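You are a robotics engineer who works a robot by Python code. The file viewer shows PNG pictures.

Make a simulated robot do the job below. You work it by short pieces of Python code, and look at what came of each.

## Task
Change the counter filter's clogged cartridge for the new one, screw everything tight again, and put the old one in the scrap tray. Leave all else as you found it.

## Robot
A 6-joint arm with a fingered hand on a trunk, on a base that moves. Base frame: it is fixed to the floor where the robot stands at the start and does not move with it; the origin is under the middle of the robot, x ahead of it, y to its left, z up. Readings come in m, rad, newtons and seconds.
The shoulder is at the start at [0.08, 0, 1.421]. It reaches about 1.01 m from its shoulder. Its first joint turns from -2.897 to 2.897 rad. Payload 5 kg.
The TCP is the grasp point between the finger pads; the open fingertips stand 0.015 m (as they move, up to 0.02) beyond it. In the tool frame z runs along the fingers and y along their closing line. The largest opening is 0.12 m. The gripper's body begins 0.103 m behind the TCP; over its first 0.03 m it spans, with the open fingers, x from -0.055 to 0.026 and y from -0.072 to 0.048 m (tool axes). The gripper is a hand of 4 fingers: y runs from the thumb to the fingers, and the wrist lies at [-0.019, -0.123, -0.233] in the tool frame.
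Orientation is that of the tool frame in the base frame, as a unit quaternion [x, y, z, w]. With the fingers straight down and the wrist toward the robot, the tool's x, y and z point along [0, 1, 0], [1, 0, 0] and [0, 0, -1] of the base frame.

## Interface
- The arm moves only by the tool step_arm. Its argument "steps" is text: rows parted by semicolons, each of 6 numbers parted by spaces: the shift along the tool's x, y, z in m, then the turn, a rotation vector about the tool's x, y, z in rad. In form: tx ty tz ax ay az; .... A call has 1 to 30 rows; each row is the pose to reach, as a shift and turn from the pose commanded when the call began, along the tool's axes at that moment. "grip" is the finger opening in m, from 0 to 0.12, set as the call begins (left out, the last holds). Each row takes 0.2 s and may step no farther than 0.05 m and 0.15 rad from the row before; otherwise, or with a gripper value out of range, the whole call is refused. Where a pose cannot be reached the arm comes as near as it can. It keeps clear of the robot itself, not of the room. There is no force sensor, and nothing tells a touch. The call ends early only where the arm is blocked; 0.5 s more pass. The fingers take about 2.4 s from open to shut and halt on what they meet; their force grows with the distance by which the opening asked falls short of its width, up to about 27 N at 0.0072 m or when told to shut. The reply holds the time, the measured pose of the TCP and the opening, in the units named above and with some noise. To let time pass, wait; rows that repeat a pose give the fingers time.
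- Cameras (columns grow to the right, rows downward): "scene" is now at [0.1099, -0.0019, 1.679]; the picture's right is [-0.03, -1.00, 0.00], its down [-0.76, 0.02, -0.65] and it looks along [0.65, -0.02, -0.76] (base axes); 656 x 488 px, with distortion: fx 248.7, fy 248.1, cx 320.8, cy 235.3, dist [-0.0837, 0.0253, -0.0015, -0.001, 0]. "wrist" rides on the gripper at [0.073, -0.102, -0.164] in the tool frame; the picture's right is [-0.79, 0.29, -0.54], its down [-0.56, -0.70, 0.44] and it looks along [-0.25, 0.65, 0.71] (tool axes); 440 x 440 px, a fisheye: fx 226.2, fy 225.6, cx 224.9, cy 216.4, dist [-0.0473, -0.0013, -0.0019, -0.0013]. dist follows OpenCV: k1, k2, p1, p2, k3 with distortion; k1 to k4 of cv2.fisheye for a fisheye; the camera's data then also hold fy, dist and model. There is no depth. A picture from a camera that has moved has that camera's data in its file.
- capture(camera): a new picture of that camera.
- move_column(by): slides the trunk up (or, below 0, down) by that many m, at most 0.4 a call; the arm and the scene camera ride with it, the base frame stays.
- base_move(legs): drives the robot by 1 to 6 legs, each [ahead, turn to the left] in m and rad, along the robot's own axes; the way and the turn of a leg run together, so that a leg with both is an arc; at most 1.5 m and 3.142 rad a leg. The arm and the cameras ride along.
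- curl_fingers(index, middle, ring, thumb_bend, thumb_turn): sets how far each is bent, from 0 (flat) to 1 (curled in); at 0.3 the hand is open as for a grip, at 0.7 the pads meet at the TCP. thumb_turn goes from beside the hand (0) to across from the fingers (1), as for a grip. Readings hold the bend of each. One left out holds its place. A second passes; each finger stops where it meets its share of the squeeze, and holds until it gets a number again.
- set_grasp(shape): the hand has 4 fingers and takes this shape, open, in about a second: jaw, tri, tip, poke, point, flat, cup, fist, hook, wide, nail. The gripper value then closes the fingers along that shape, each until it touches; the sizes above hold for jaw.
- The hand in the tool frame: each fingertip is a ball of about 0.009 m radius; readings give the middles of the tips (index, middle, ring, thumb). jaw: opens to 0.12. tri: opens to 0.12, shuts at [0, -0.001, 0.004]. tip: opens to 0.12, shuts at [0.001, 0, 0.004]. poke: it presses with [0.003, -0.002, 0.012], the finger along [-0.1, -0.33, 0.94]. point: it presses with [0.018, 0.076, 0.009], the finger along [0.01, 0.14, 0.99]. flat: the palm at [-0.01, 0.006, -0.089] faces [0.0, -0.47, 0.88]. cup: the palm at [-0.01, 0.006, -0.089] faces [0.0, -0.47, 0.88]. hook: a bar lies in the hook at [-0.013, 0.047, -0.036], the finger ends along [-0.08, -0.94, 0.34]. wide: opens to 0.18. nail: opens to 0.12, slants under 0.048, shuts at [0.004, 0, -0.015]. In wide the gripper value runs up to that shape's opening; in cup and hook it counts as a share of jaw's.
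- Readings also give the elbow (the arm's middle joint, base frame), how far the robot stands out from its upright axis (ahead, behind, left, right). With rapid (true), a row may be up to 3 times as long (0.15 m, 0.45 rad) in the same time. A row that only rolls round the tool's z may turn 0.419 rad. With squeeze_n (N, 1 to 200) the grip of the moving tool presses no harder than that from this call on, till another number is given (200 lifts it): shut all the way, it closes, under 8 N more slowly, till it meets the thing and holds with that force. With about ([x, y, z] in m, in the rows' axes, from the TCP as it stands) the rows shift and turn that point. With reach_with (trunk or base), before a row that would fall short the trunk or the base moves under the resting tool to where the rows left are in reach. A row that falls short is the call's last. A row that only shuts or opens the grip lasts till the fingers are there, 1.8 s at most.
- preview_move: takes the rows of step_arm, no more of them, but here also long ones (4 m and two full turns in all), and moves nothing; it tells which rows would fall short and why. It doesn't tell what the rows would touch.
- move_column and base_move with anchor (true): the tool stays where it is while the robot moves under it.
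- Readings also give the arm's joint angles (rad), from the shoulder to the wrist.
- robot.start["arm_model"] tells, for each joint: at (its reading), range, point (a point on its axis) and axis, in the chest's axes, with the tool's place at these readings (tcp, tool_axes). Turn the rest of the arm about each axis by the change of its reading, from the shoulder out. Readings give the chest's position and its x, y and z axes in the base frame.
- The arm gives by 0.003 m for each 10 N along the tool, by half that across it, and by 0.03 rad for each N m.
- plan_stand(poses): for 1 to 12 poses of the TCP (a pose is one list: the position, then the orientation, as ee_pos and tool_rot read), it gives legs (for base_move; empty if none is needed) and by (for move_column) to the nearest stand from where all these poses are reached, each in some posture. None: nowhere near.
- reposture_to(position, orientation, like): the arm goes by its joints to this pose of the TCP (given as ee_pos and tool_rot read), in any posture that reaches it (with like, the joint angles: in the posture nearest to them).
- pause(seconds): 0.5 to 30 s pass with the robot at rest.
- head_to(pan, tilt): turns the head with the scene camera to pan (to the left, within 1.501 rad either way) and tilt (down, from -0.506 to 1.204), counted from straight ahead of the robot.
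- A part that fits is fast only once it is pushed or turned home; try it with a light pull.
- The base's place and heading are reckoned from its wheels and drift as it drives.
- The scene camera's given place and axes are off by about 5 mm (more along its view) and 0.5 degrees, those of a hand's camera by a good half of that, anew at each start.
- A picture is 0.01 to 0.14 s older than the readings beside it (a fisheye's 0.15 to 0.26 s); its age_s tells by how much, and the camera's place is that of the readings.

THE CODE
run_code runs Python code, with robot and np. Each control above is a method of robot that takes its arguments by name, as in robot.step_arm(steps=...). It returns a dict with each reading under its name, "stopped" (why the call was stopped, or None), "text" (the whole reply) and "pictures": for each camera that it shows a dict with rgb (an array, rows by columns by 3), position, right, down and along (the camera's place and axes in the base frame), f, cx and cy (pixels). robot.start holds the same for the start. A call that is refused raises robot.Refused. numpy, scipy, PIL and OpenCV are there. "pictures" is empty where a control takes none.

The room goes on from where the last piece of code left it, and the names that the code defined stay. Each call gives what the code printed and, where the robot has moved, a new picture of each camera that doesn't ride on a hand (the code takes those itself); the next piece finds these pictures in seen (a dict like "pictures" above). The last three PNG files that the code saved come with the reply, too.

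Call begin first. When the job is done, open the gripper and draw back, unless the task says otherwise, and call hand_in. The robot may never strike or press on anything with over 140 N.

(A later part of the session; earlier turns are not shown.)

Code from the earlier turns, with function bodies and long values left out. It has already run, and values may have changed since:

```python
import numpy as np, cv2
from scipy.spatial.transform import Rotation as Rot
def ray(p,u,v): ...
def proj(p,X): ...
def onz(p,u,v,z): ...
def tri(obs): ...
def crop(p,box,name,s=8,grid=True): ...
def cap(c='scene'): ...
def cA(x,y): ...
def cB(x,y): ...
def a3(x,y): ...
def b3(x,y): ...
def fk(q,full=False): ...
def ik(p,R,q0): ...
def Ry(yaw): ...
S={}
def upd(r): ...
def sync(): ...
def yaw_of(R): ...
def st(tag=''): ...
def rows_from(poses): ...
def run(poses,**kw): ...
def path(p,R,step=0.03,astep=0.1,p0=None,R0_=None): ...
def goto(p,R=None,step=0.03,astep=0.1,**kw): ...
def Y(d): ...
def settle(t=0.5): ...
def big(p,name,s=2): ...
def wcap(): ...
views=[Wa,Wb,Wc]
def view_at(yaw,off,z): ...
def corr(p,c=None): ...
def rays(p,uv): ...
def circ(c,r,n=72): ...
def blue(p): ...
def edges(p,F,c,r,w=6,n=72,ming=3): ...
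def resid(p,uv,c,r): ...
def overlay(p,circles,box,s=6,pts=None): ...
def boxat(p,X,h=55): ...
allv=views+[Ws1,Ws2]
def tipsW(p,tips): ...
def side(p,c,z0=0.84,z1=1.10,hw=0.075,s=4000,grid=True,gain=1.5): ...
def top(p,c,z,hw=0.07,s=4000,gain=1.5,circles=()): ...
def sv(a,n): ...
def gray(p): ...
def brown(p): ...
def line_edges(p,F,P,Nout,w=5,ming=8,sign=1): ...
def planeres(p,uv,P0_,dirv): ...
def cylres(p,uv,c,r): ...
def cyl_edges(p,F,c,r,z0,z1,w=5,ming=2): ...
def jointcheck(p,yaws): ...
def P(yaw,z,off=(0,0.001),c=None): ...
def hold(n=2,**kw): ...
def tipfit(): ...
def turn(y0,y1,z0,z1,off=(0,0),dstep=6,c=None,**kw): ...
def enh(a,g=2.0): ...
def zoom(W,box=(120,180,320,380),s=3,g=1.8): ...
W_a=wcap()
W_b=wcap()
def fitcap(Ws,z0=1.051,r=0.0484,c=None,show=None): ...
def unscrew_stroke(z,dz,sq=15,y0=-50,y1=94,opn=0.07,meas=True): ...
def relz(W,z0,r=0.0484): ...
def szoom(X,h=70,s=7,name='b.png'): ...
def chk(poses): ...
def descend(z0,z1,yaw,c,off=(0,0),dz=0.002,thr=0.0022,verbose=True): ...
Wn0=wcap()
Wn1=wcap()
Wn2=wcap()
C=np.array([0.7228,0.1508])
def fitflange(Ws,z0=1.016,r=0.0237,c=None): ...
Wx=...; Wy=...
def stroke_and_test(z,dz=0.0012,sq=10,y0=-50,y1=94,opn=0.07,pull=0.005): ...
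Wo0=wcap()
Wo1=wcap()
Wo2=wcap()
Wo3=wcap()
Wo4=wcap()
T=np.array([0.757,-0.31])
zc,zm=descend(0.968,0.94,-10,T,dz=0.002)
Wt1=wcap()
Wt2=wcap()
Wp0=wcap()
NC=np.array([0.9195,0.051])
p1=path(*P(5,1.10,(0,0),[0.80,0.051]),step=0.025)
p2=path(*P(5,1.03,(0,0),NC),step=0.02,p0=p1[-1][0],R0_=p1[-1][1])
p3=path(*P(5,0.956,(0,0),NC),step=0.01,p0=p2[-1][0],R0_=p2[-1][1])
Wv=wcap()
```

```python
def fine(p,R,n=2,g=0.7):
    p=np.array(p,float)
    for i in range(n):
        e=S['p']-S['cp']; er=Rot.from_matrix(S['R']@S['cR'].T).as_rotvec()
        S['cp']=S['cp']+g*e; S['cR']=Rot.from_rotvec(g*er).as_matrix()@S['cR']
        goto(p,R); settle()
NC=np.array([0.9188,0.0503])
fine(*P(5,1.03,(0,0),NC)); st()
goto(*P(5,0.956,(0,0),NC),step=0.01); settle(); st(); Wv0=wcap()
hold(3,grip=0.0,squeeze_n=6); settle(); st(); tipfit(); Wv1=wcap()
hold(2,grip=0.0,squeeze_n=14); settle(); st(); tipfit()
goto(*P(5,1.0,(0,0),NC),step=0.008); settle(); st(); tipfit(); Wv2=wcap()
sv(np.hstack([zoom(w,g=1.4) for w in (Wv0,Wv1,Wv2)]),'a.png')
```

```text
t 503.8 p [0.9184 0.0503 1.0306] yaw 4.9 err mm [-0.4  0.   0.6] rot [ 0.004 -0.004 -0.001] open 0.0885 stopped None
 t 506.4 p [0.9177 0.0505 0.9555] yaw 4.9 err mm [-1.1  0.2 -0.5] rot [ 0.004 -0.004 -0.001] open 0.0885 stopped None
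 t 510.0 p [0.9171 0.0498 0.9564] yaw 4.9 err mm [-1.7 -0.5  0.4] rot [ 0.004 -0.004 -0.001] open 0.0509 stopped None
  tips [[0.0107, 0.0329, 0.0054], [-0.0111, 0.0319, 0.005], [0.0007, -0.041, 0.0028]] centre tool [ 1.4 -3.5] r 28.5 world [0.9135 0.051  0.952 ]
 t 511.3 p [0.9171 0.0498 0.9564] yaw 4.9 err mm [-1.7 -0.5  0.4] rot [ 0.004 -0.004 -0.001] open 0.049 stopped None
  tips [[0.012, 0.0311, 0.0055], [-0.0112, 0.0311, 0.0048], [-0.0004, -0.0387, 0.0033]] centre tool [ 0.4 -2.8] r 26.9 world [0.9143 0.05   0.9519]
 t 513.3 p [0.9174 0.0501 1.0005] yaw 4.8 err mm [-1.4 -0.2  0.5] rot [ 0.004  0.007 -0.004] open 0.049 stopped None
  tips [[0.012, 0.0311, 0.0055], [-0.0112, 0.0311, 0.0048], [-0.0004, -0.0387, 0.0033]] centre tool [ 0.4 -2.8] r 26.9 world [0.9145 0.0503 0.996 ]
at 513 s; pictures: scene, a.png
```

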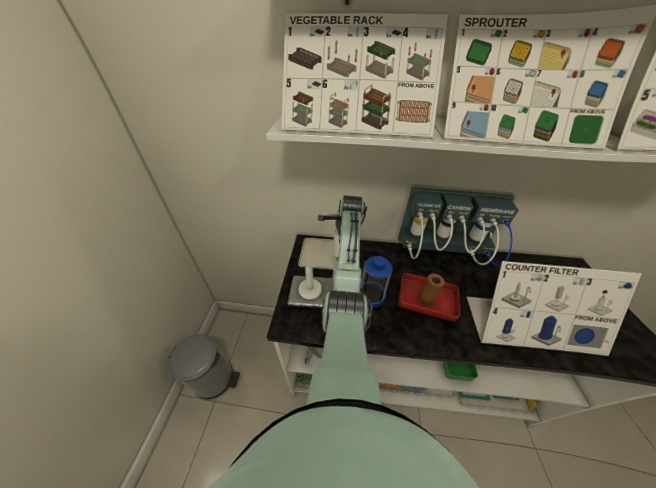

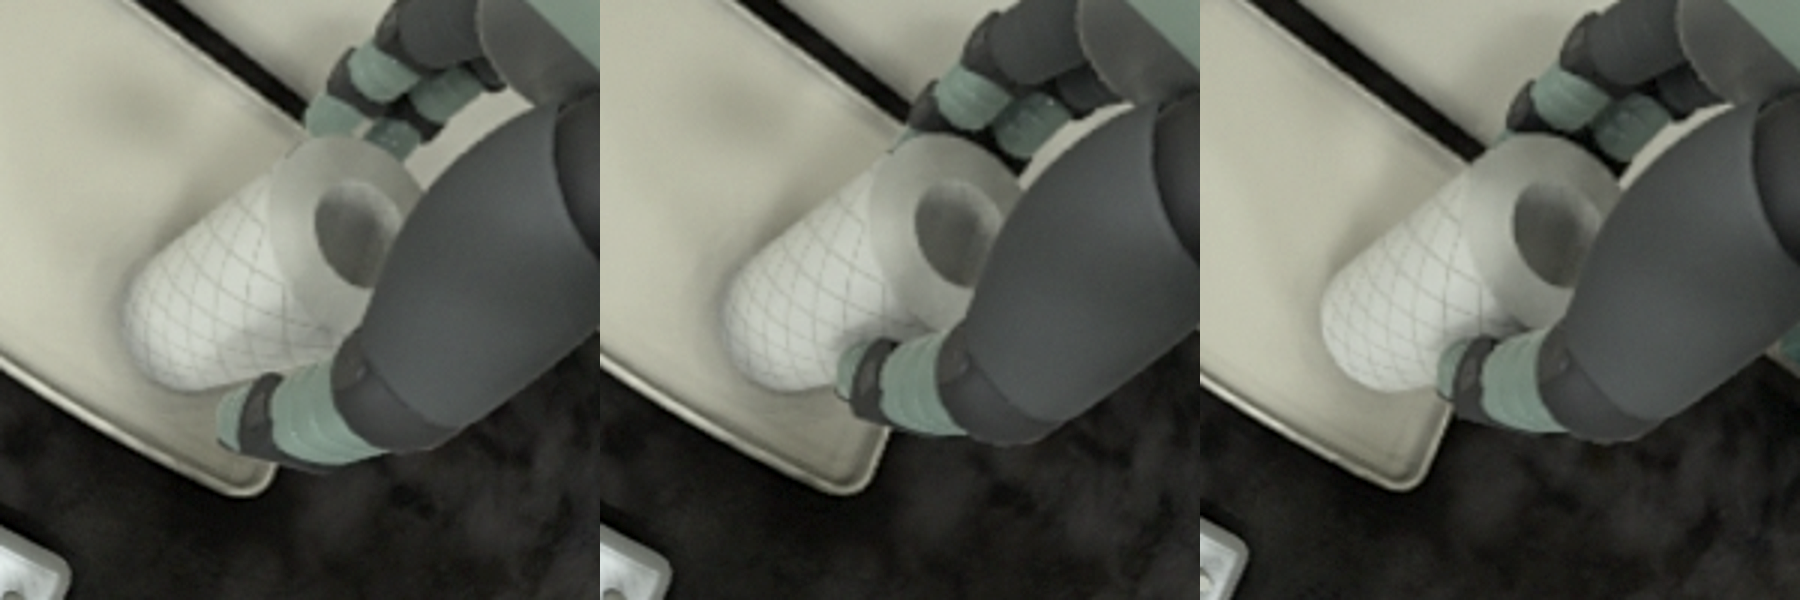

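```python
p1=path(*P(10,1.06,(0,0),[0.86,0.10]),step=0.015)
p2=path(*P(10,1.155,(0,0),[0.80,0.14]),step=0.015,p0=p1[-1][0],R0_=p1[-1][1])
assert chk(p1+p2); run(p1+p2); settle(); st()
upd(robot.move_column(by=0.12,anchor=True)); settle(); st('after trunk'); print(S['r']['chest position'])
goto(*P(15,1.155,(0,0)),step=0.015); settle(); st(); fine(*P(15,1.155,(0,0))); st()
Wi0=wcap()
def inhand(W,zb,zt,r=0.0295,off=(0,0),box=(130,200,290,340),s=6,extra=()):
    c=W['tp']+W['tR']@np.array([off[0],off[1],0]); ax=W['tR'][:,2]
    return enh(overlay(corr(W),[(c+ax*zb,r,(255,0,0)),(c+ax*zt,r,(255,0,0))]+list(extra),box,s),1.3)
sv(np.hstack([inhand(Wi0,0.104,-0.021,extra=[([*C,0.887],0.044,(0,255,0)),([*C,0.887],0.013,(0,255,0))]),inhand(Wo2,0.104,-0.021)]),'a.png')
```

```text
ik worst 0.0 max j6 1.791 last [-0.18  0.77  0.    1.67 -0.   -1.79  0.  ]
 t 517.2 p [0.7979 0.1403 1.1537] yaw 10.1 err mm [-2.1  0.3 -1.3] rot [-0.002  0.004  0.002] open 0.0489 stopped None
after trunk t 520.1 p [0.7979 0.1403 1.1539] yaw 10.1 err mm [-2.1  0.3 -1.1] rot [-0.002  0.004  0.002] open 0.0489 stopped None
[0.0502, -0.0009, 1.5367]
 t 522.3 p [0.72   0.1492 1.1552] yaw 15.2 err mm [-2.8 -1.6  0.2] rot [-0.003  0.002  0.004] open 0.0489 stopped None
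 t 524.5 p [0.7226 0.1512 1.1566] yaw 14.5 err mm [-0.2  0.4  1.6] rot [ 0.003 -0.002 -0.008] open 0.0484 stopped None
at 524 s; pictures: scene, a.png
```

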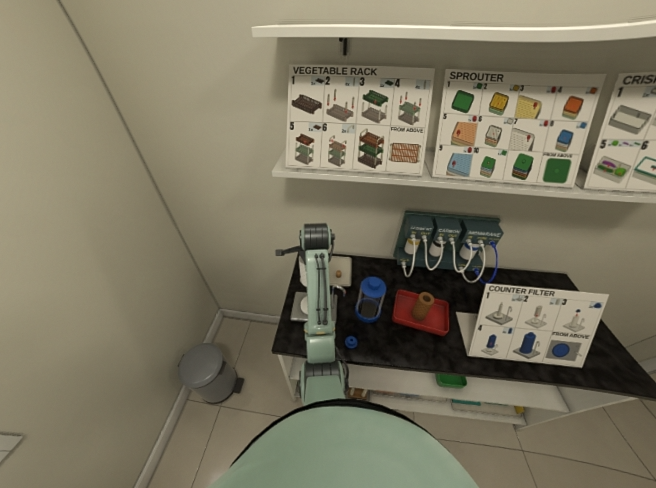

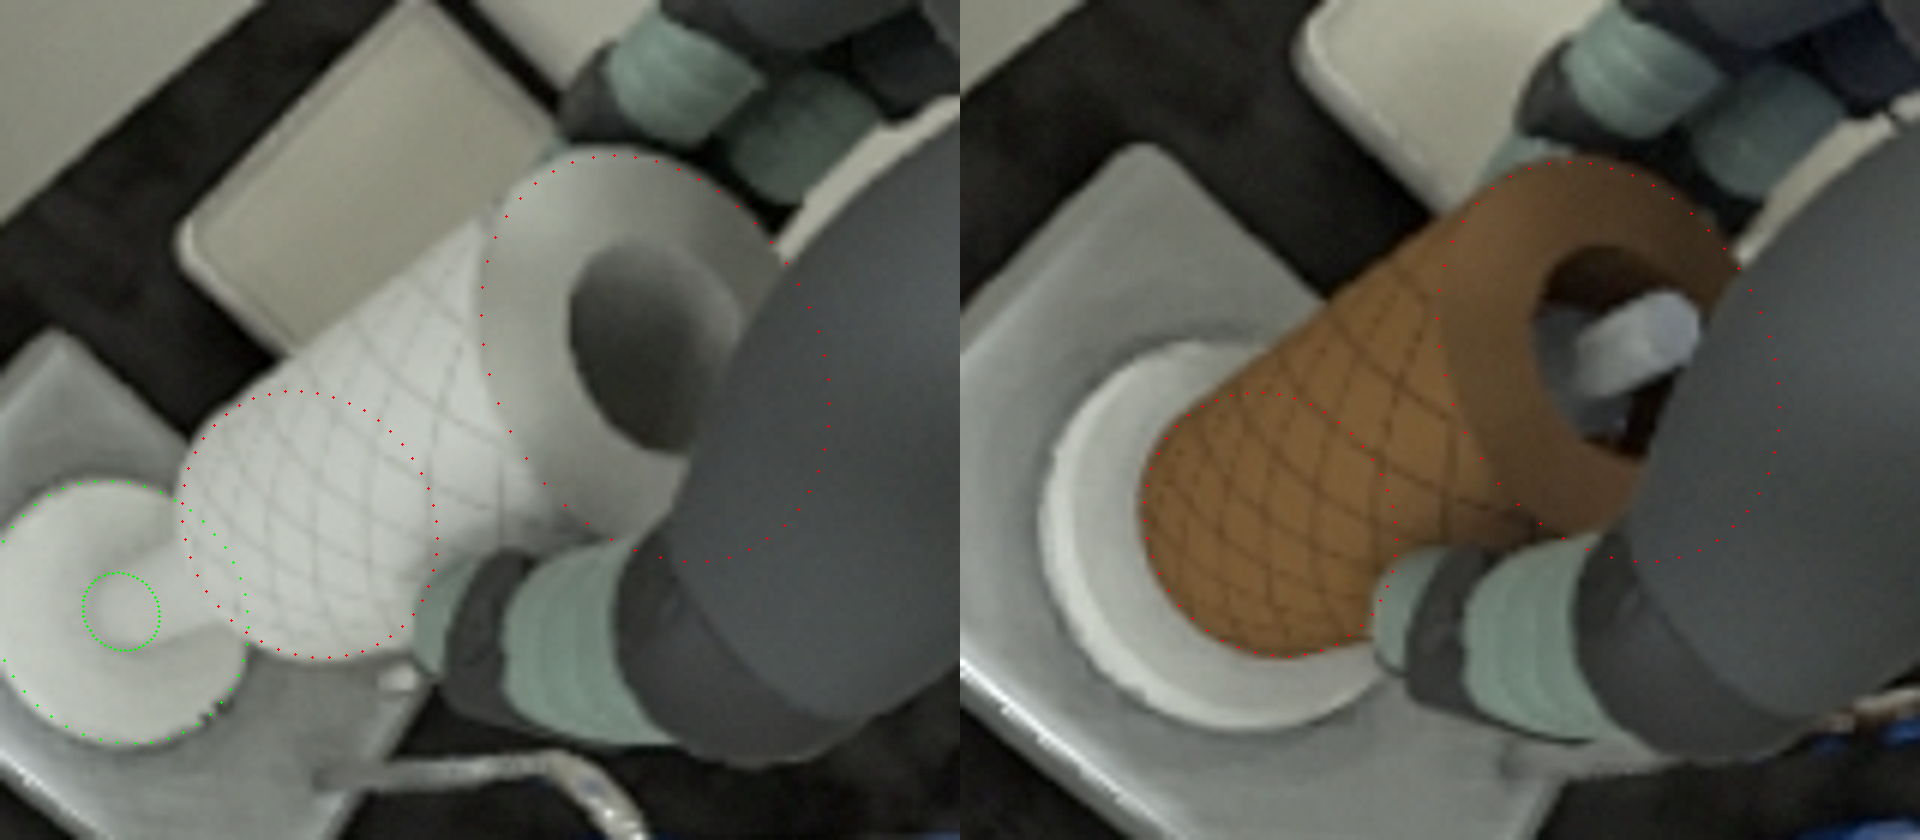

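```python
goto(*P(15,1.135,(0,0)),step=0.006)
zc,zm=descend(1.135,1.091,15,C,dz=0.004,thr=0.0035); st()
Wi1=wcap()
if zc<1.092:
    zc,zm=descend(zc,1.003,15,C,dz=0.008,thr=0.0035); st()
    if zc<1.004:
        zc,zm=descend(zc,0.981,15,C,dz=0.002,thr=0.0032); st()
Wi2=wcap(); print(zc,zm)
sv(np.hstack([inhand(Wi1,0.104,-0.021),inhand(Wi2,0.104,-0.021)]),'a.png')
```

```text
[(1.131, np.float64(0.0)), (1.127, np.float64(-0.5)), (1.123, np.float64(0.5)), (1.119, np.float64(0.1)), (1.115, np.float64(-1.3)), (1.111, np.float64(-1.2)), (1.107, np.float64(-0.2)), (1.103, np.float64(-0.6)), (1.099, np.float64(0.6)), (1.095, np.float64(0.3)), (1.091, np.float64(-0.2))]
 t 531.2 p [0.7239 0.1514 1.0908] yaw 14.5 err mm [ 1.1  0.6 -0.2] rot [ 0.002 -0.004 -0.008] open 0.0489 stopped None
[(1.083, np.float64(0.1)), (1.075, np.float64(0.0)), (1.067, np.float64(-0.3)), (1.059, np.float64(-0.2)), (1.051, np.float64(-1.2)), (1.043, np.float64(-0.1)), (1.035, np.float64(0.6)), (1.027, np.float64(1.5)), (1.019, np.float64(0.9)), (1.011, np.float64(0.2)), (1.003, np.float64(0.1))]
 t 537.6 p [0.7251 0.1499 1.0031] yaw 14.5 err mm [ 2.3 -0.9  0.1] rot [ 0.002 -0.001 -0.008] open 0.0491 stopped None
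[(1.001, np.float64(0.8)), (0.999, np.float64(1.6)), (0.997, np.float64(2.0)), (0.995, np.float64(1.5)), (0.993, np.float64(1.0)), (0.991, np.float64(1.7)), (0.989, np.float64(0.9)), (0.987, np.float64(2.6)), (0.985, np.float64(4.6)), ('again', np.float64(4.6))]
 t 542.9 p [0.7256 0.15   0.9896] yaw 14.6 err mm [ 2.8 -0.8  4.6] rot [ 0.002 -0.007 -0.006] open 0.0484 stopped None
0.9849999999999999 0.9896
at 543 s; pictures: scene, a.png
```

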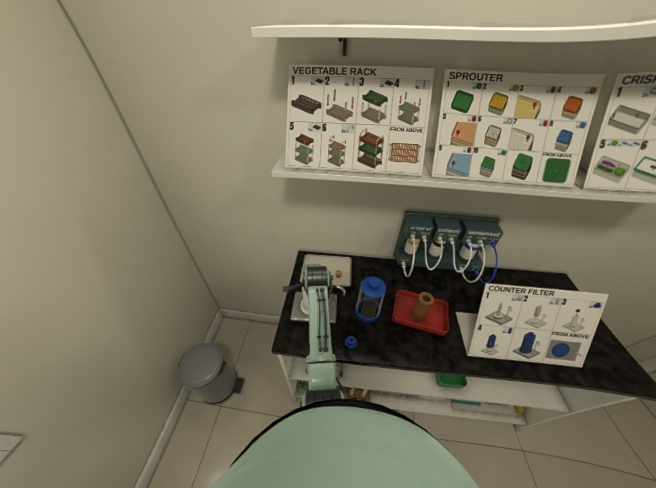

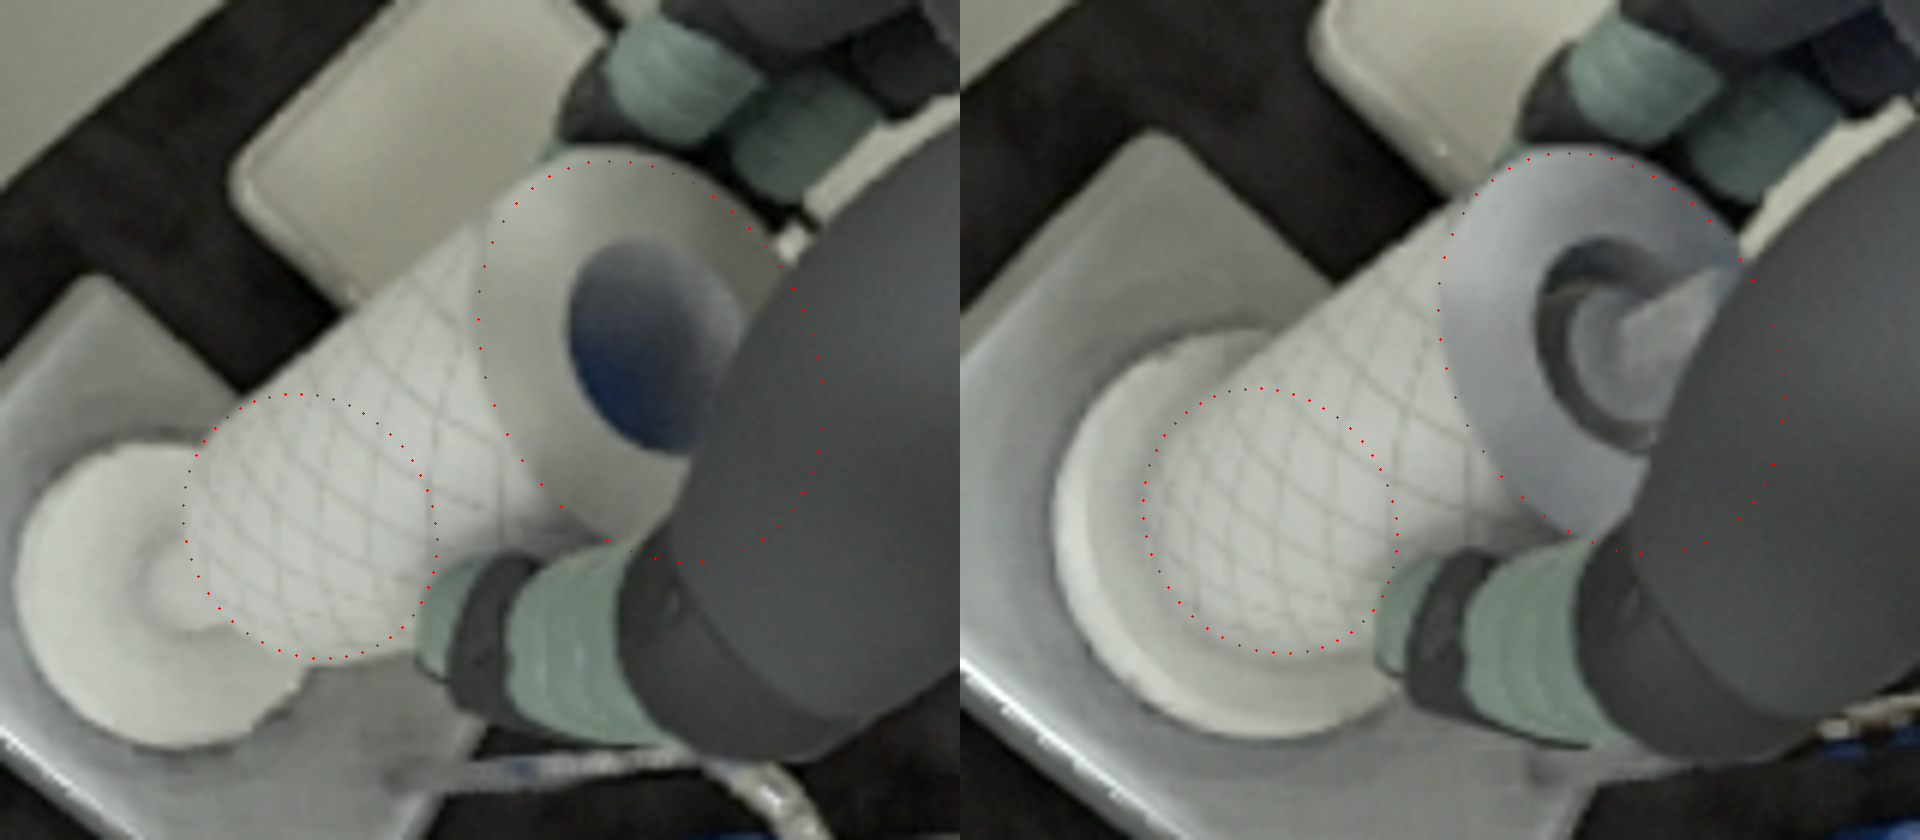

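```python
goto(*P(15,0.990,(0,0)))
S['cp']=S['cp']+np.array([0.0022,-0.0004,0.0007])
goto(*P(15,0.991,(0,0))); settle(); st()
goto(*P(15,0.9885,(0,0))); settle(); st()
hold(3,grip=0.088); settle(); st(); Wi3=wcap()
goto(*P(15,1.08,(0,0)),step=0.012); settle(); st(); Wi4=wcap()
goto(*P(0,1.08,(0,0),[0.70,0.04]),step=0.02,grip=0.055); settle(); st(); Wi5=wcap()
big(Wi5,'a.png'); sv(top(corr(Wi5),NC,0.85,0.08,5000,1.2),'c.png'); szoom([0.92,0.05,0.86],40,10);
```

```text
t 544.3 p [0.7237 0.1509 0.9898] yaw 14.5 err mm [ 0.9  0.1 -1.2] rot [ 0.002 -0.004 -0.008] open 0.0484 stopped None
 t 545.1 p [0.7238 0.1501 0.99  ] yaw 14.6 err mm [ 1.  -0.7  1.5] rot [ 0.002 -0.007 -0.006] open 0.0484 stopped None
 t 547.6 p [0.7228 0.1518 0.9882] yaw 14.5 err mm [ 0.   1.  -0.3] rot [ 0.002 -0.004 -0.008] open 0.089 stopped None
 t 550.1 p [0.721  0.1525 1.0786] yaw 14.5 err mm [-1.8  1.7 -1.4] rot [ 0.002 -0.004 -0.008] open 0.089 stopped None
 t 552.3 p [0.6976 0.0409 1.0793] yaw -0.0 err mm [-2.4  0.9 -0.7] rot [ 0.008 -0.006  0.   ] open 0.0548 stopped None
at 552 s; pictures: scene, a.png, c.png, b.png
```

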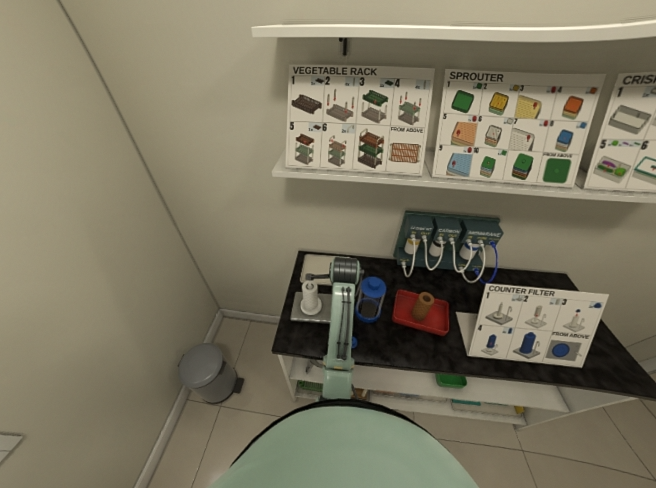

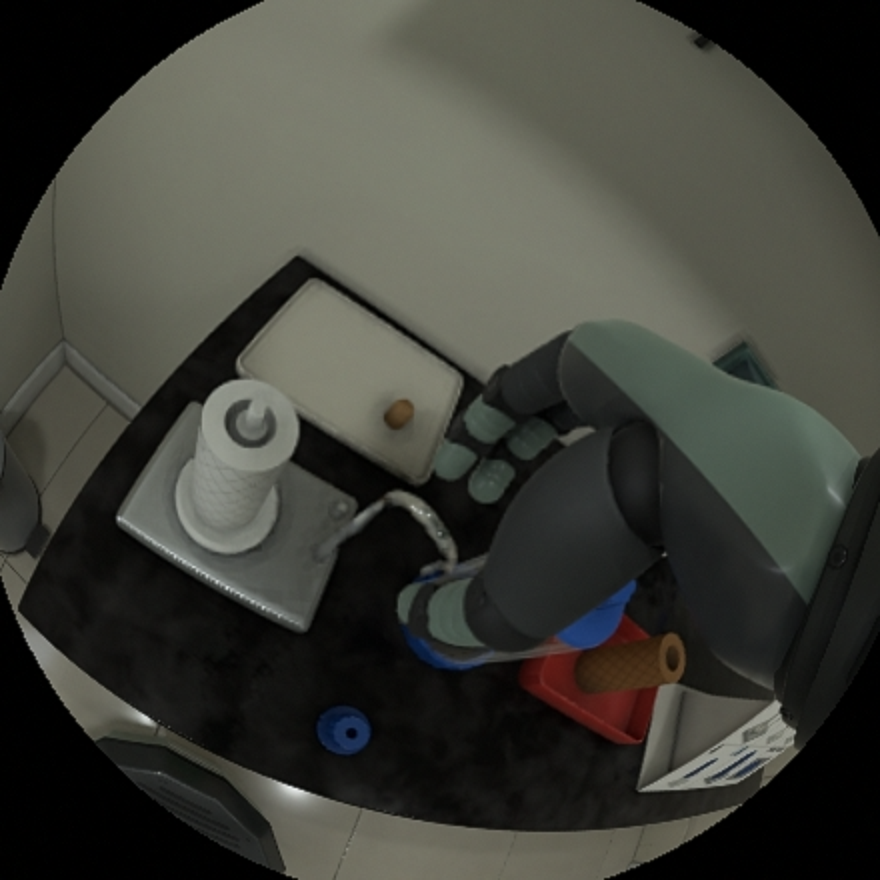

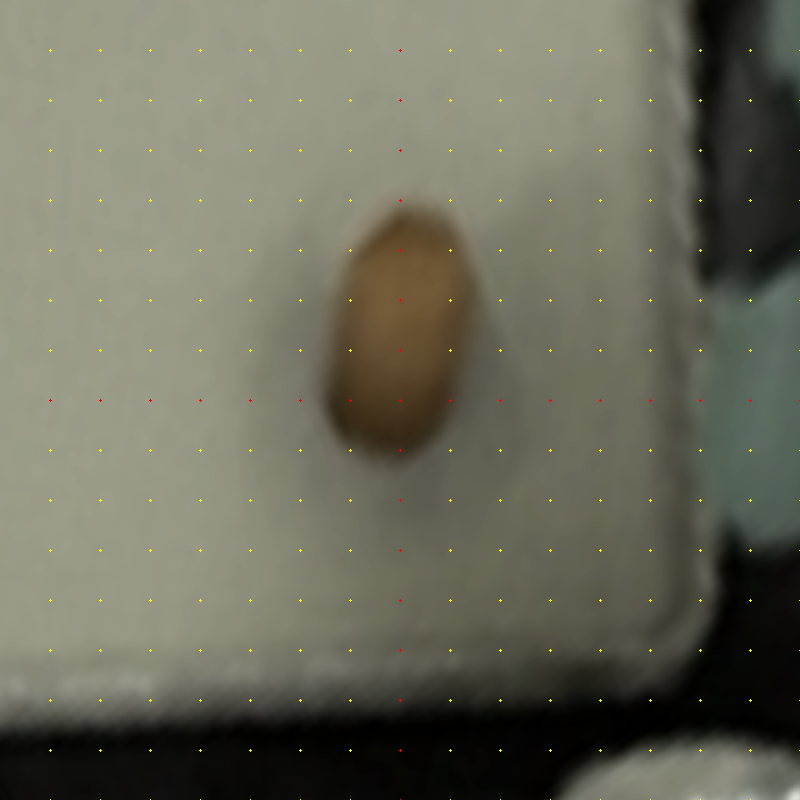

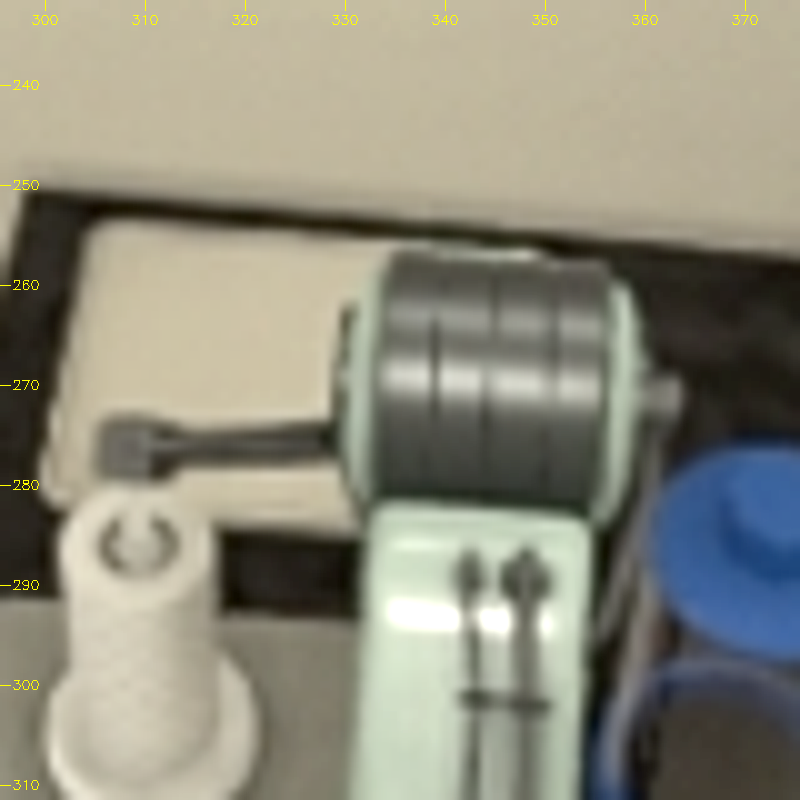

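```python
sv(np.hstack([top(corr(w),C,1.032,0.03,8000,1.2,circles=(0.0045,)) for w in (Wi4,Wi5,Wp0)]),'c.png')
N=np.array([0.5958,-0.0312])
goto(*P(15,1.08,(0,0),[0.60,0.0]),step=0.025)
goto(*P(15,0.90,(0,0),N),step=0.02); settle(); st(); fine(*P(15,0.90,(0,0),N)); st(); Wk0=wcap()
goto(*P(15,0.8695,(0,0),N),step=0.006); settle(); st(); Wk1=wcap()
sv(np.hstack([top(corr(w),N,0.870,0.04,6000,2.5,circles=(0.005,0.0155)) for w in (Wk0,Wk1)]),'b.png')
```

```text
t 556.6 p [ 0.5927 -0.0291  0.8995] yaw 14.7 err mm [-3.1  2.1 -0.5] rot [ 0.    -0.003 -0.005] open 0.0548 stopped None
 t 558.6 p [ 0.5955 -0.0316  0.899 ] yaw 15.2 err mm [-0.3 -0.4 -1. ] rot [ 0.    -0.003  0.004] open 0.0548 stopped None
 t 560.8 p [ 0.596  -0.0316  0.8716] yaw 15.2 err mm [ 0.2 -0.4  2.1] rot [ 0.    -0.003  0.004] open 0.0548 stopped None
at 561 s; pictures: scene, c.png, b.png
```

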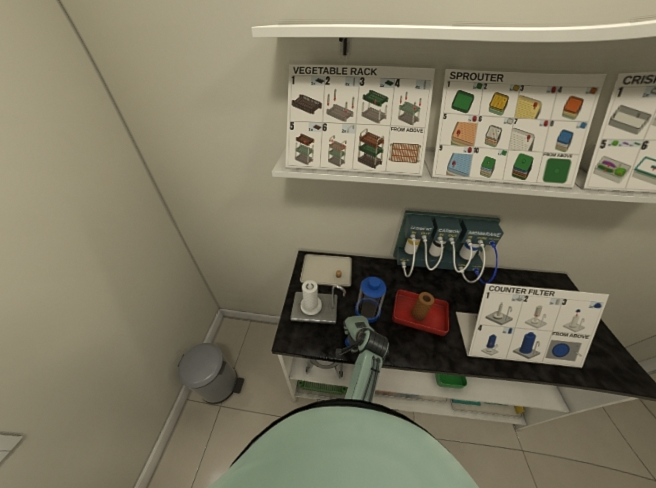

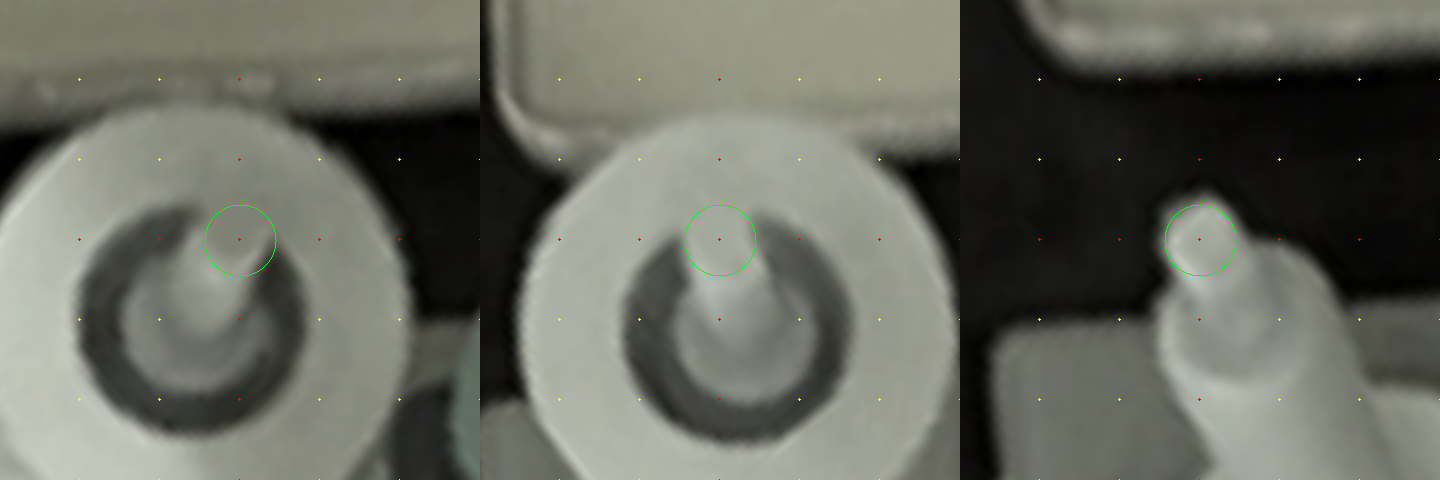

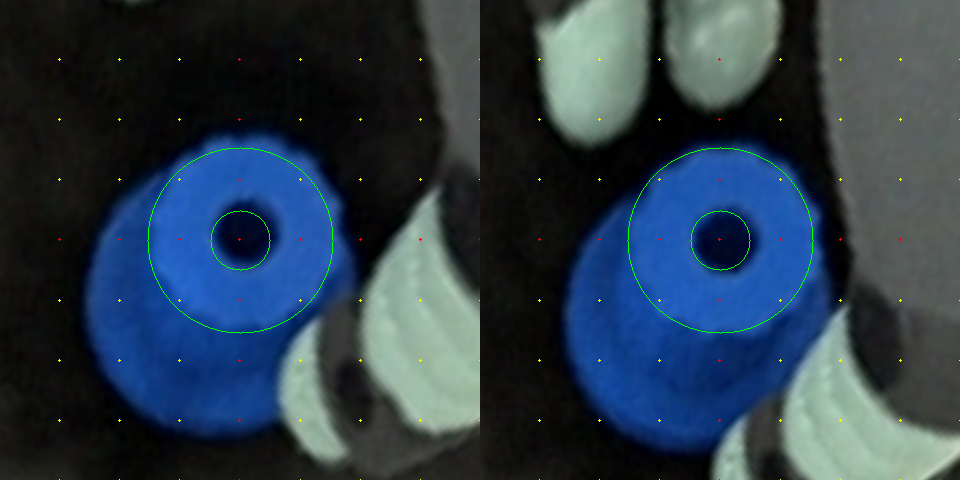

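```python
goto(*P(15,0.8675,(0,0),N)); settle(); st()
hold(3,grip=0.0,squeeze_n=5); settle(); st(); tipfit(); Wk2=wcap()
hold(2,grip=0.0,squeeze_n=12); settle(); st(); tipfit(); Wk3=wcap()
goto(*P(15,0.90,(0,0),N),step=0.008)
goto(*P(15,1.10,(0,0),[0.60,0.05]),step=0.02)
goto(*P(15,1.10,(0,0)),step=0.02); settle(); st(); tipfit(); fine(*P(15,1.10,(0,0))); st(); Wk4=wcap()
BB=(165,235,265,320)
sv(np.hstack([zoom(w,BB,6,1.8) for w in (Wk2,Wk3,Wk4)]),'a.png')
```

```text
t 561.7 p [ 0.5955 -0.032   0.8675] yaw 15.2 err mm [-0.3 -0.8  0. ] rot [ 0.    -0.003  0.004] open 0.0548 stopped None
 t 564.1 p [ 0.5966 -0.0319  0.8695] yaw 15.2 err mm [ 0.8 -0.7  2. ] rot [ 0.002 -0.004  0.004] open 0.0241 stopped None
  tips [[0.0118, 0.0174, 0.0053], [-0.0124, 0.0221, 0.0052], [-0.0007, -0.0257, 0.0037]] centre tool [-4.4 -1.3] r 15.7 world [ 0.5965 -0.0365  0.8648]
 t 565.3 p [ 0.5967 -0.0319  0.8699] yaw 15.2 err mm [ 0.9 -0.7  2.4] rot [ 0.002 -0.004  0.004] open 0.0222 stopped None
  tips [[0.0118, 0.0174, 0.0053], [-0.0124, 0.0221, 0.0052], [-0.0008, -0.0247, 0.0033]] centre tool [-4.3 -0.7] r 15.2 world [ 0.5971 -0.0362  0.8653]
 t 571.8 p [0.7239 0.1511 1.0987] yaw 15.3 err mm [ 1.1  0.3 -1.3] rot [ 0.    -0.003  0.005] open 0.0215 stopped None
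  tips [[0.0121, 0.0158, 0.0056], [-0.0122, 0.022, 0.0044], [0.0008, -0.0256, 0.0034]] centre tool [-5.3 -1.7] r 15.7 world [0.7237 0.1455 1.0942]
 t 573.7 p [0.7234 0.1507 1.1017] yaw 14.8 err mm [ 0.6 -0.1  1.7] rot [-0.001  0.008 -0.004] open 0.0215 stopped None
at 574 s; pictures: scene, a.png
```

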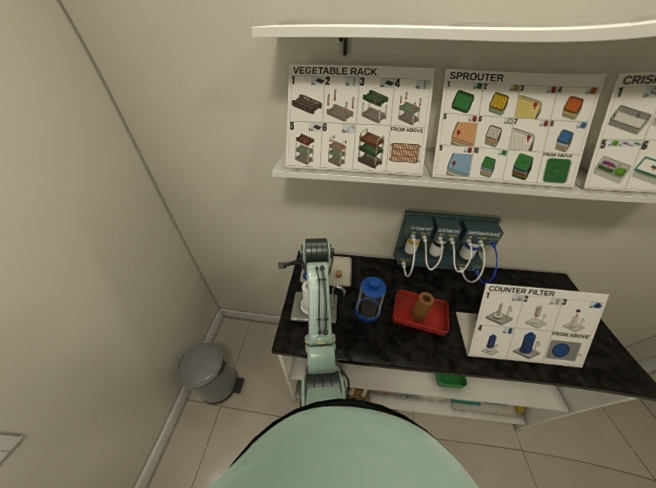

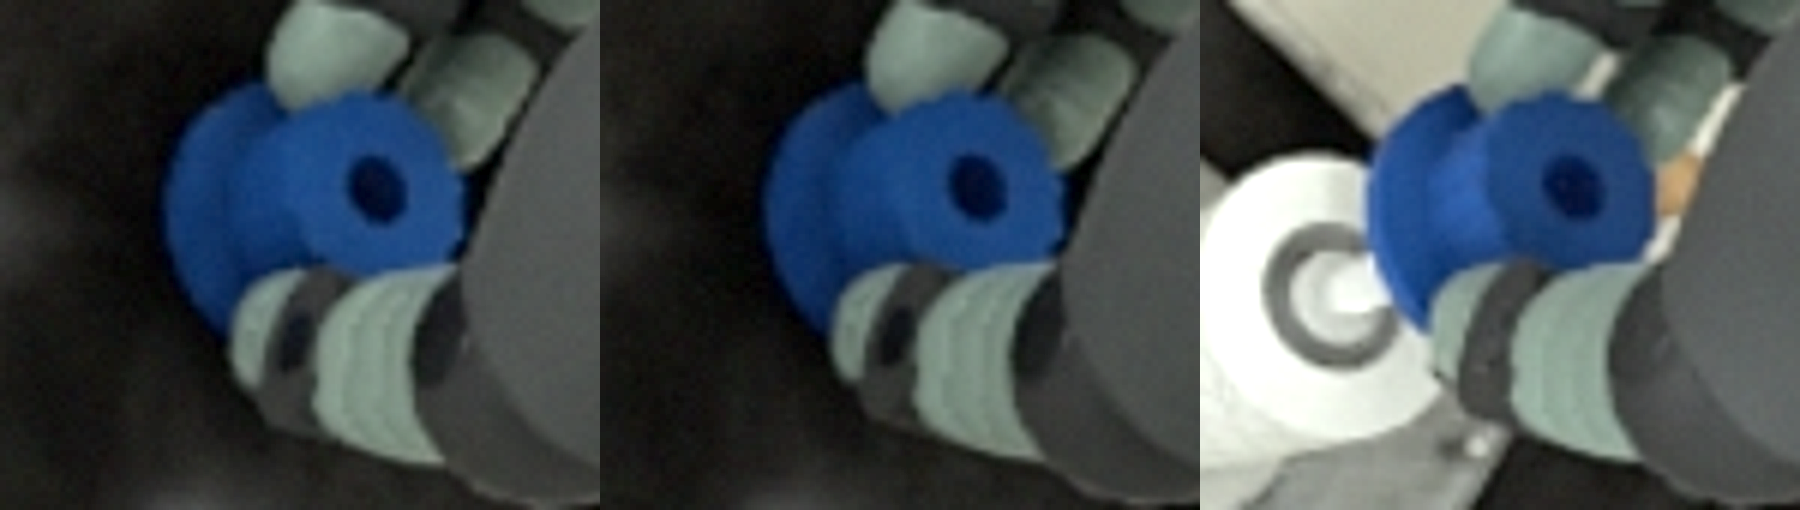

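```python
goto(*P(15,1.10,(0,0),[0.60,0.05]),step=0.02)
goto(*P(15,0.882,(0,0),N),step=0.02); settle(); st(); fine(*P(15,0.882,(0,0),N),n=1); st()
zc,zm=descend(0.882,0.864,15,N,dz=0.0015,thr=0.0028); print(zc,zm)
goto(*P(15,0.869,(0,0),N)); hold(3,grip=0.05); settle(); st()
goto(*P(15,0.8712,(0,0),N)); settle(); st(); Wk1=wcap()
sv(top(corr(Wk1),N,0.871,0.04,6000,2.5,circles=(0.005,0.0155)),'b.png')
```

```text
t 579.3 p [ 0.5951 -0.0306  0.8826] yaw 14.8 err mm [-0.7  0.6  0.6] rot [-0.001  0.008 -0.004] open 0.0203 stopped None
 t 580.2 p [ 0.5953 -0.0305  0.8825] yaw 14.7 err mm [-0.5  0.7  0.5] rot [ 0.    -0.003 -0.005] open 0.0203 stopped None
[(0.8805, np.float64(0.6)), (0.879, np.float64(-0.3)), (0.8775, np.float64(1.8)), (0.876, np.float64(2.0)), (0.8745, np.float64(0.1)), (0.873, np.float64(0.4)), (0.8715, np.float64(1.2)), (0.87, np.float64(0.9)), (0.8685, np.float64(1.2)), (0.867, np.float64(2.8)), (0.8655, np.float64(4.0)), ('again', np.float64(4.0))]
0.8655000000000006 0.8695
 t 589.8 p [ 0.595  -0.0307  0.8701] yaw 14.8 err mm [-0.8  0.5  1.1] rot [ 0.    -0.003 -0.004] open 0.0505 stopped None
 t 590.9 p [ 0.5944 -0.0319  0.8716] yaw 14.8 err mm [-1.4 -0.7  0.4] rot [ 0.    -0.003 -0.004] open 0.0505 stopped None
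at 591 s; pictures: scene, b.png
```

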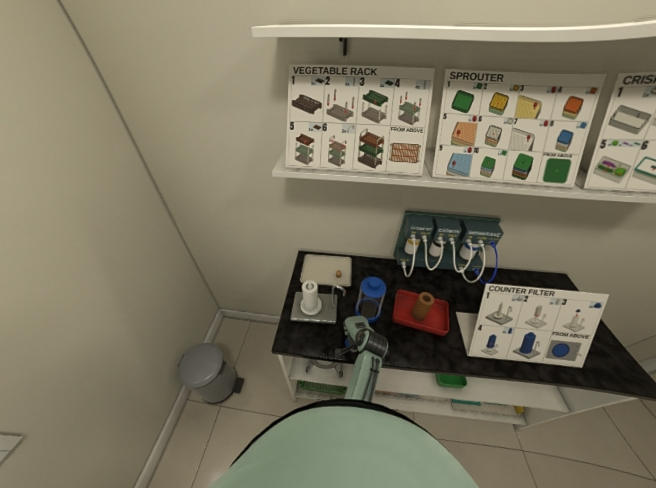

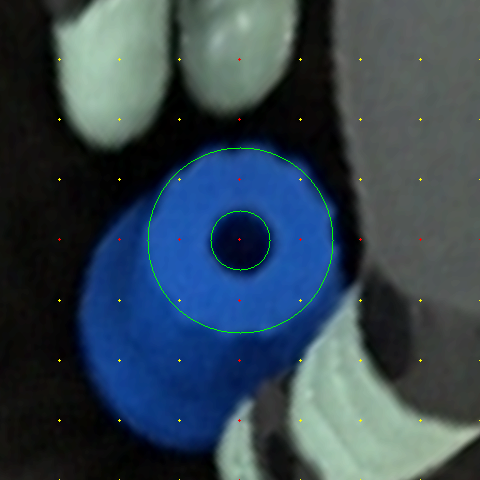

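```python
S['cp']=S['cp']+np.array([-0.001,0,0.0005])
goto(*P(15,0.8705,(0,0),N)); settle(); st()
hold(3,grip=0.0,squeeze_n=5); settle(); st(); tipfit(); Wk2=wcap()
hold(2,grip=0.0,squeeze_n=10); settle(); st(); tipfit(); Wk3=wcap()
goto(*P(15,0.90,(0,0),N),step=0.008)
goto(*P(15,1.11,(0,0),[0.60,0.05]),step=0.02)
goto(*P(15,1.11,(0,0)),step=0.02); settle(); st(); tipfit(); Wk4=wcap()
sv(np.hstack([zoom(w,BB,6,1.8) for w in (Wk2,Wk3,Wk4)]),'a.png')
```

```text
t 591.7 p [ 0.5974 -0.0312  0.8698] yaw 14.8 err mm [ 1.6  0.  -0.7] rot [ 0.    -0.003 -0.004] open 0.0505 stopped None
 t 594.4 p [ 0.5973 -0.0312  0.8697] yaw 14.8 err mm [ 1.5  0.  -0.8] rot [ 0.    -0.003 -0.004] open 0.0223 stopped None
  tips [[0.011, 0.0189, 0.0054], [-0.0105, 0.0214, 0.005], [0.0002, -0.0227, 0.0035]] centre tool [-2.1  0.1] r 13.9 world [ 0.5979 -0.0332  0.8651]
 t 595.5 p [ 0.5974 -0.0312  0.8698] yaw 14.8 err mm [ 1.6  0.  -0.7] rot [ 0.    -0.003 -0.004] open 0.0209 stopped None
  tips [[0.0112, 0.0186, 0.0051], [-0.011, 0.0201, 0.0051], [0.0002, -0.0218, 0.0021]] centre tool [-1.2  0.3] r 13.1 world [ 0.598  -0.0323  0.8657]
 t 602.1 p [0.7228 0.1496 1.1112] yaw 14.7 err mm [ 0.  -1.2  1.2] rot [ 0.002 -0.001 -0.005] open 0.0194 stopped None
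  tips [[0.0112, 0.0186, 0.0051], [-0.011, 0.0201, 0.0051], [0.0008, -0.0218, 0.004]] centre tool [-1.2  0.3] r 13.1 world [0.7234 0.1485 1.1065]
at 602 s; pictures: scene, a.png
```

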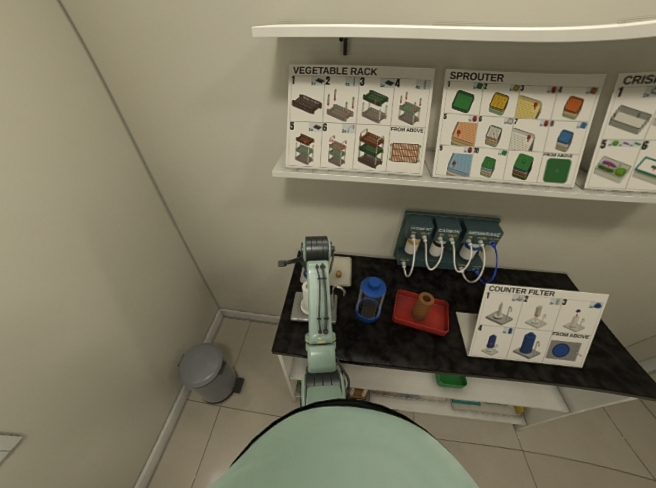

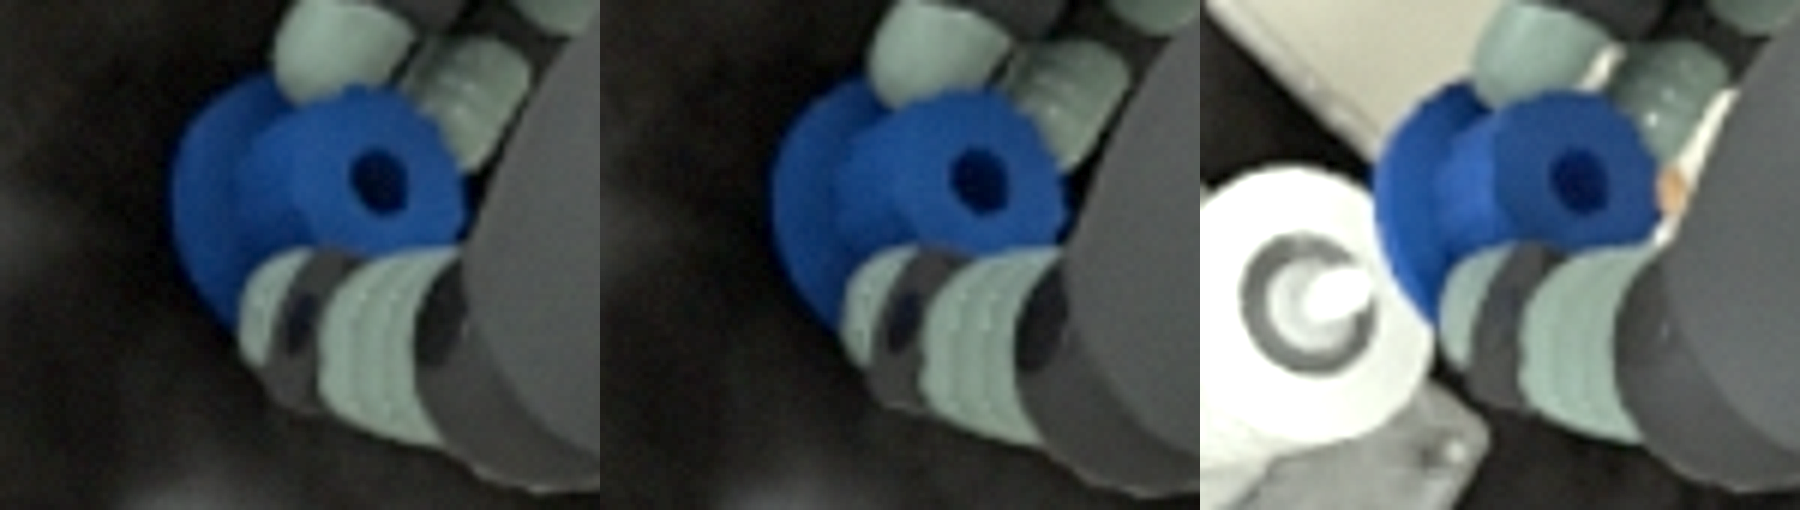

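```python
Ws_all=allv+[W_a,W_b,Wx,Wy,Wn0,Wn1,Wn2,Wo0,Wo1,Wo2,Wo3,Wo4,Wi0,Wi1,Wi2,Wi4,Wi5,Wk0,Wk1,Wk2,Wk3,Wk4,Wv,Wv0,Wv1,Wv2]
pos=np.array([w['tR'].T@(w['position']-w['tp']) for w in Ws_all]); print(pos.mean(0),pos.std(0))
Rc=Rot.from_matrix([w['tR'].T@np.array([w['right'],w['down'],w['along']]).T for w in Ws_all]); Rm=Rc.mean(); print((Rc*Rm.inv()).as_rotvec().std(0))
def toolcam(W):
    q=dict(W); M=Rm.as_matrix(); q['position']=pos.mean(0); q['right'],q['down'],q['along']=M.T; q['tR']=np.eye(3); q['tp']=np.zeros(3); return corr(q)
def holepix(W,u0=227.5,v0=265):
    a=W['rgb'].astype(float)[...,2]; 
    for i in range(3):
        yy,xx=np.mgrid[0:440,0:440]; m=np.hypot(xx-u0,yy-v0)<8.5
        ring=(np.hypot(xx-u0,yy-v0)>7.5)&(np.hypot(xx-u0,yy-v0)<10)
        hi=np.median(a[ring]); lo=np.percentile(a[m],8); w=np.clip((hi-a)/(hi-lo),0,1); w=np.clip((w-0.3)/0.4,0,1)*m
        u0,v0=(w*xx).sum()/w.sum(),(w*yy).sum()/w.sum()
    return u0,v0
for w in (Wk1,Wk3,Wk4):
    uv=holepix(w); print(np.round(uv,2),np.round(onz(toolcam(w),*uv,-0.0012)*1000,2))
sv(top(corr(Wk4),C,1.012,0.04,8000,1.0,circles=(0.0155,0.0295)),'a.png')
sv(top(corr(Wk4),C,1.032,0.02,16000,1.0,circles=(0.0045,)),'b.png')
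```

```text
[ 0.07387574 -0.10122661 -0.16407062] [0.00102815 0.00078543 0.00102637]
[0.00170639 0.00177846 0.00141094]
[226.09 266.75] [ 0.85 -2.15 -1.2 ]
[227.87 264.81] [-0.17  0.59 -1.2 ]
[227.81 265.13] [-0.22  0.27 -1.2 ]
at 602 s; pictures: a.png, b.png
```

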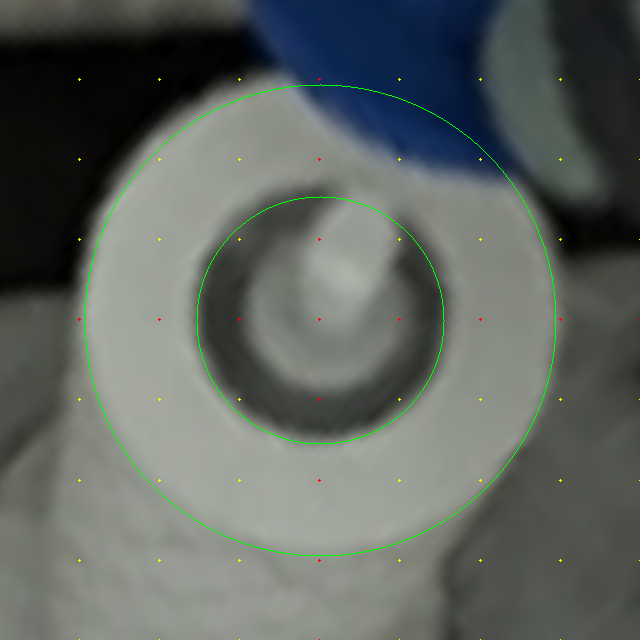

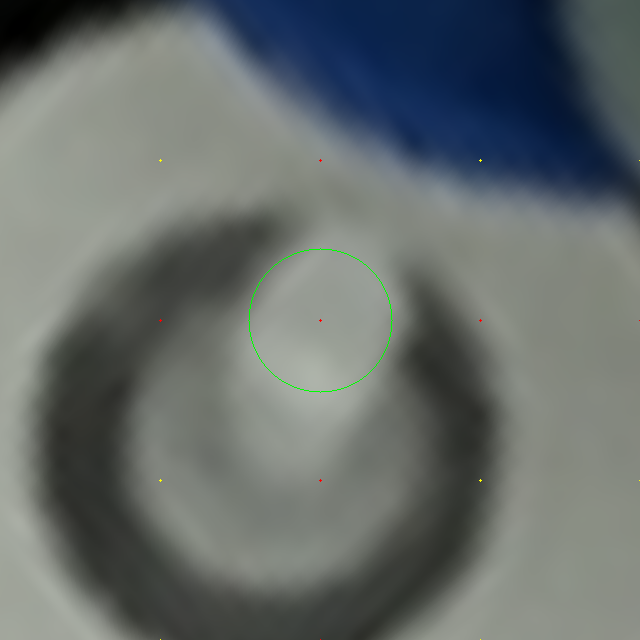

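```python
C=np.array([0.7230,0.1505])
goto(*P(15,1.066,(0,0)),step=0.008); settle(); 
es=[]
for i in range(4): settle(1.0); es.append(S['p']-S['cp'])
print(np.round(np.array(es)*1000,1))
S['cp']=S['cp']+0.7*np.mean(es,0); goto(*P(15,1.064,(0,0))); settle(); st()
zc,zm=descend(1.064,1.038,15,C,dz=0.0015,thr=0.0027); print(zc,zm); st(); tipfit()
Wk5=wcap(); sv(np.hstack([zoom(w,BB,6,1.5) for w in (Wk4,Wk5)]),'a.png')
```

```text
[[-0.5 -0.6  1. ]
 [-0.5 -0.6  1. ]
 [-0.5 -0.6  1. ]
 [-0.5 -0.6  1. ]]
 t 609.1 p [0.7216 0.15   1.0647] yaw 14.7 err mm [-1.4 -0.5  0.7] rot [ 0.002 -0.001 -0.005] open 0.0206 stopped None
[(1.0625, np.float64(1.5)), (1.061, np.float64(0.4)), (1.0595, np.float64(0.6)), (1.058, np.float64(0.7)), (1.0565, np.float64(0.4)), (1.055, np.float64(-0.5)), (1.0535, np.float64(0.5)), (1.052, np.float64(0.3)), (1.0505, np.float64(-0.1)), (1.049, np.float64(0.3)), (1.0475, np.float64(0.4)), (1.046, np.float64(0.7)), (1.0445, np.float64(0.6)), (1.043, np.float64(0.9)), (1.0415, np.float64(1.0)), (1.04, np.float64(2.3)), (1.0385, np.float64(3.7)), ('again', np.float64(3.7))]
1.038499999999999 1.0422
 t 617.7 p [0.7234 0.1515 1.0422] yaw 15.0 err mm [0.4 1.  3.7] rot [ 0.002 -0.001 -0.001] open 0.02 stopped None
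  tips [[0.0106, 0.0172, 0.0046], [-0.011, 0.0205, 0.0048], [-0.0001, -0.0233, 0.0038]] centre tool [-3.2 -0.8] r 13.7 world [0.7234 0.1482 1.0378]
at 618 s; pictures: scene, a.png
```

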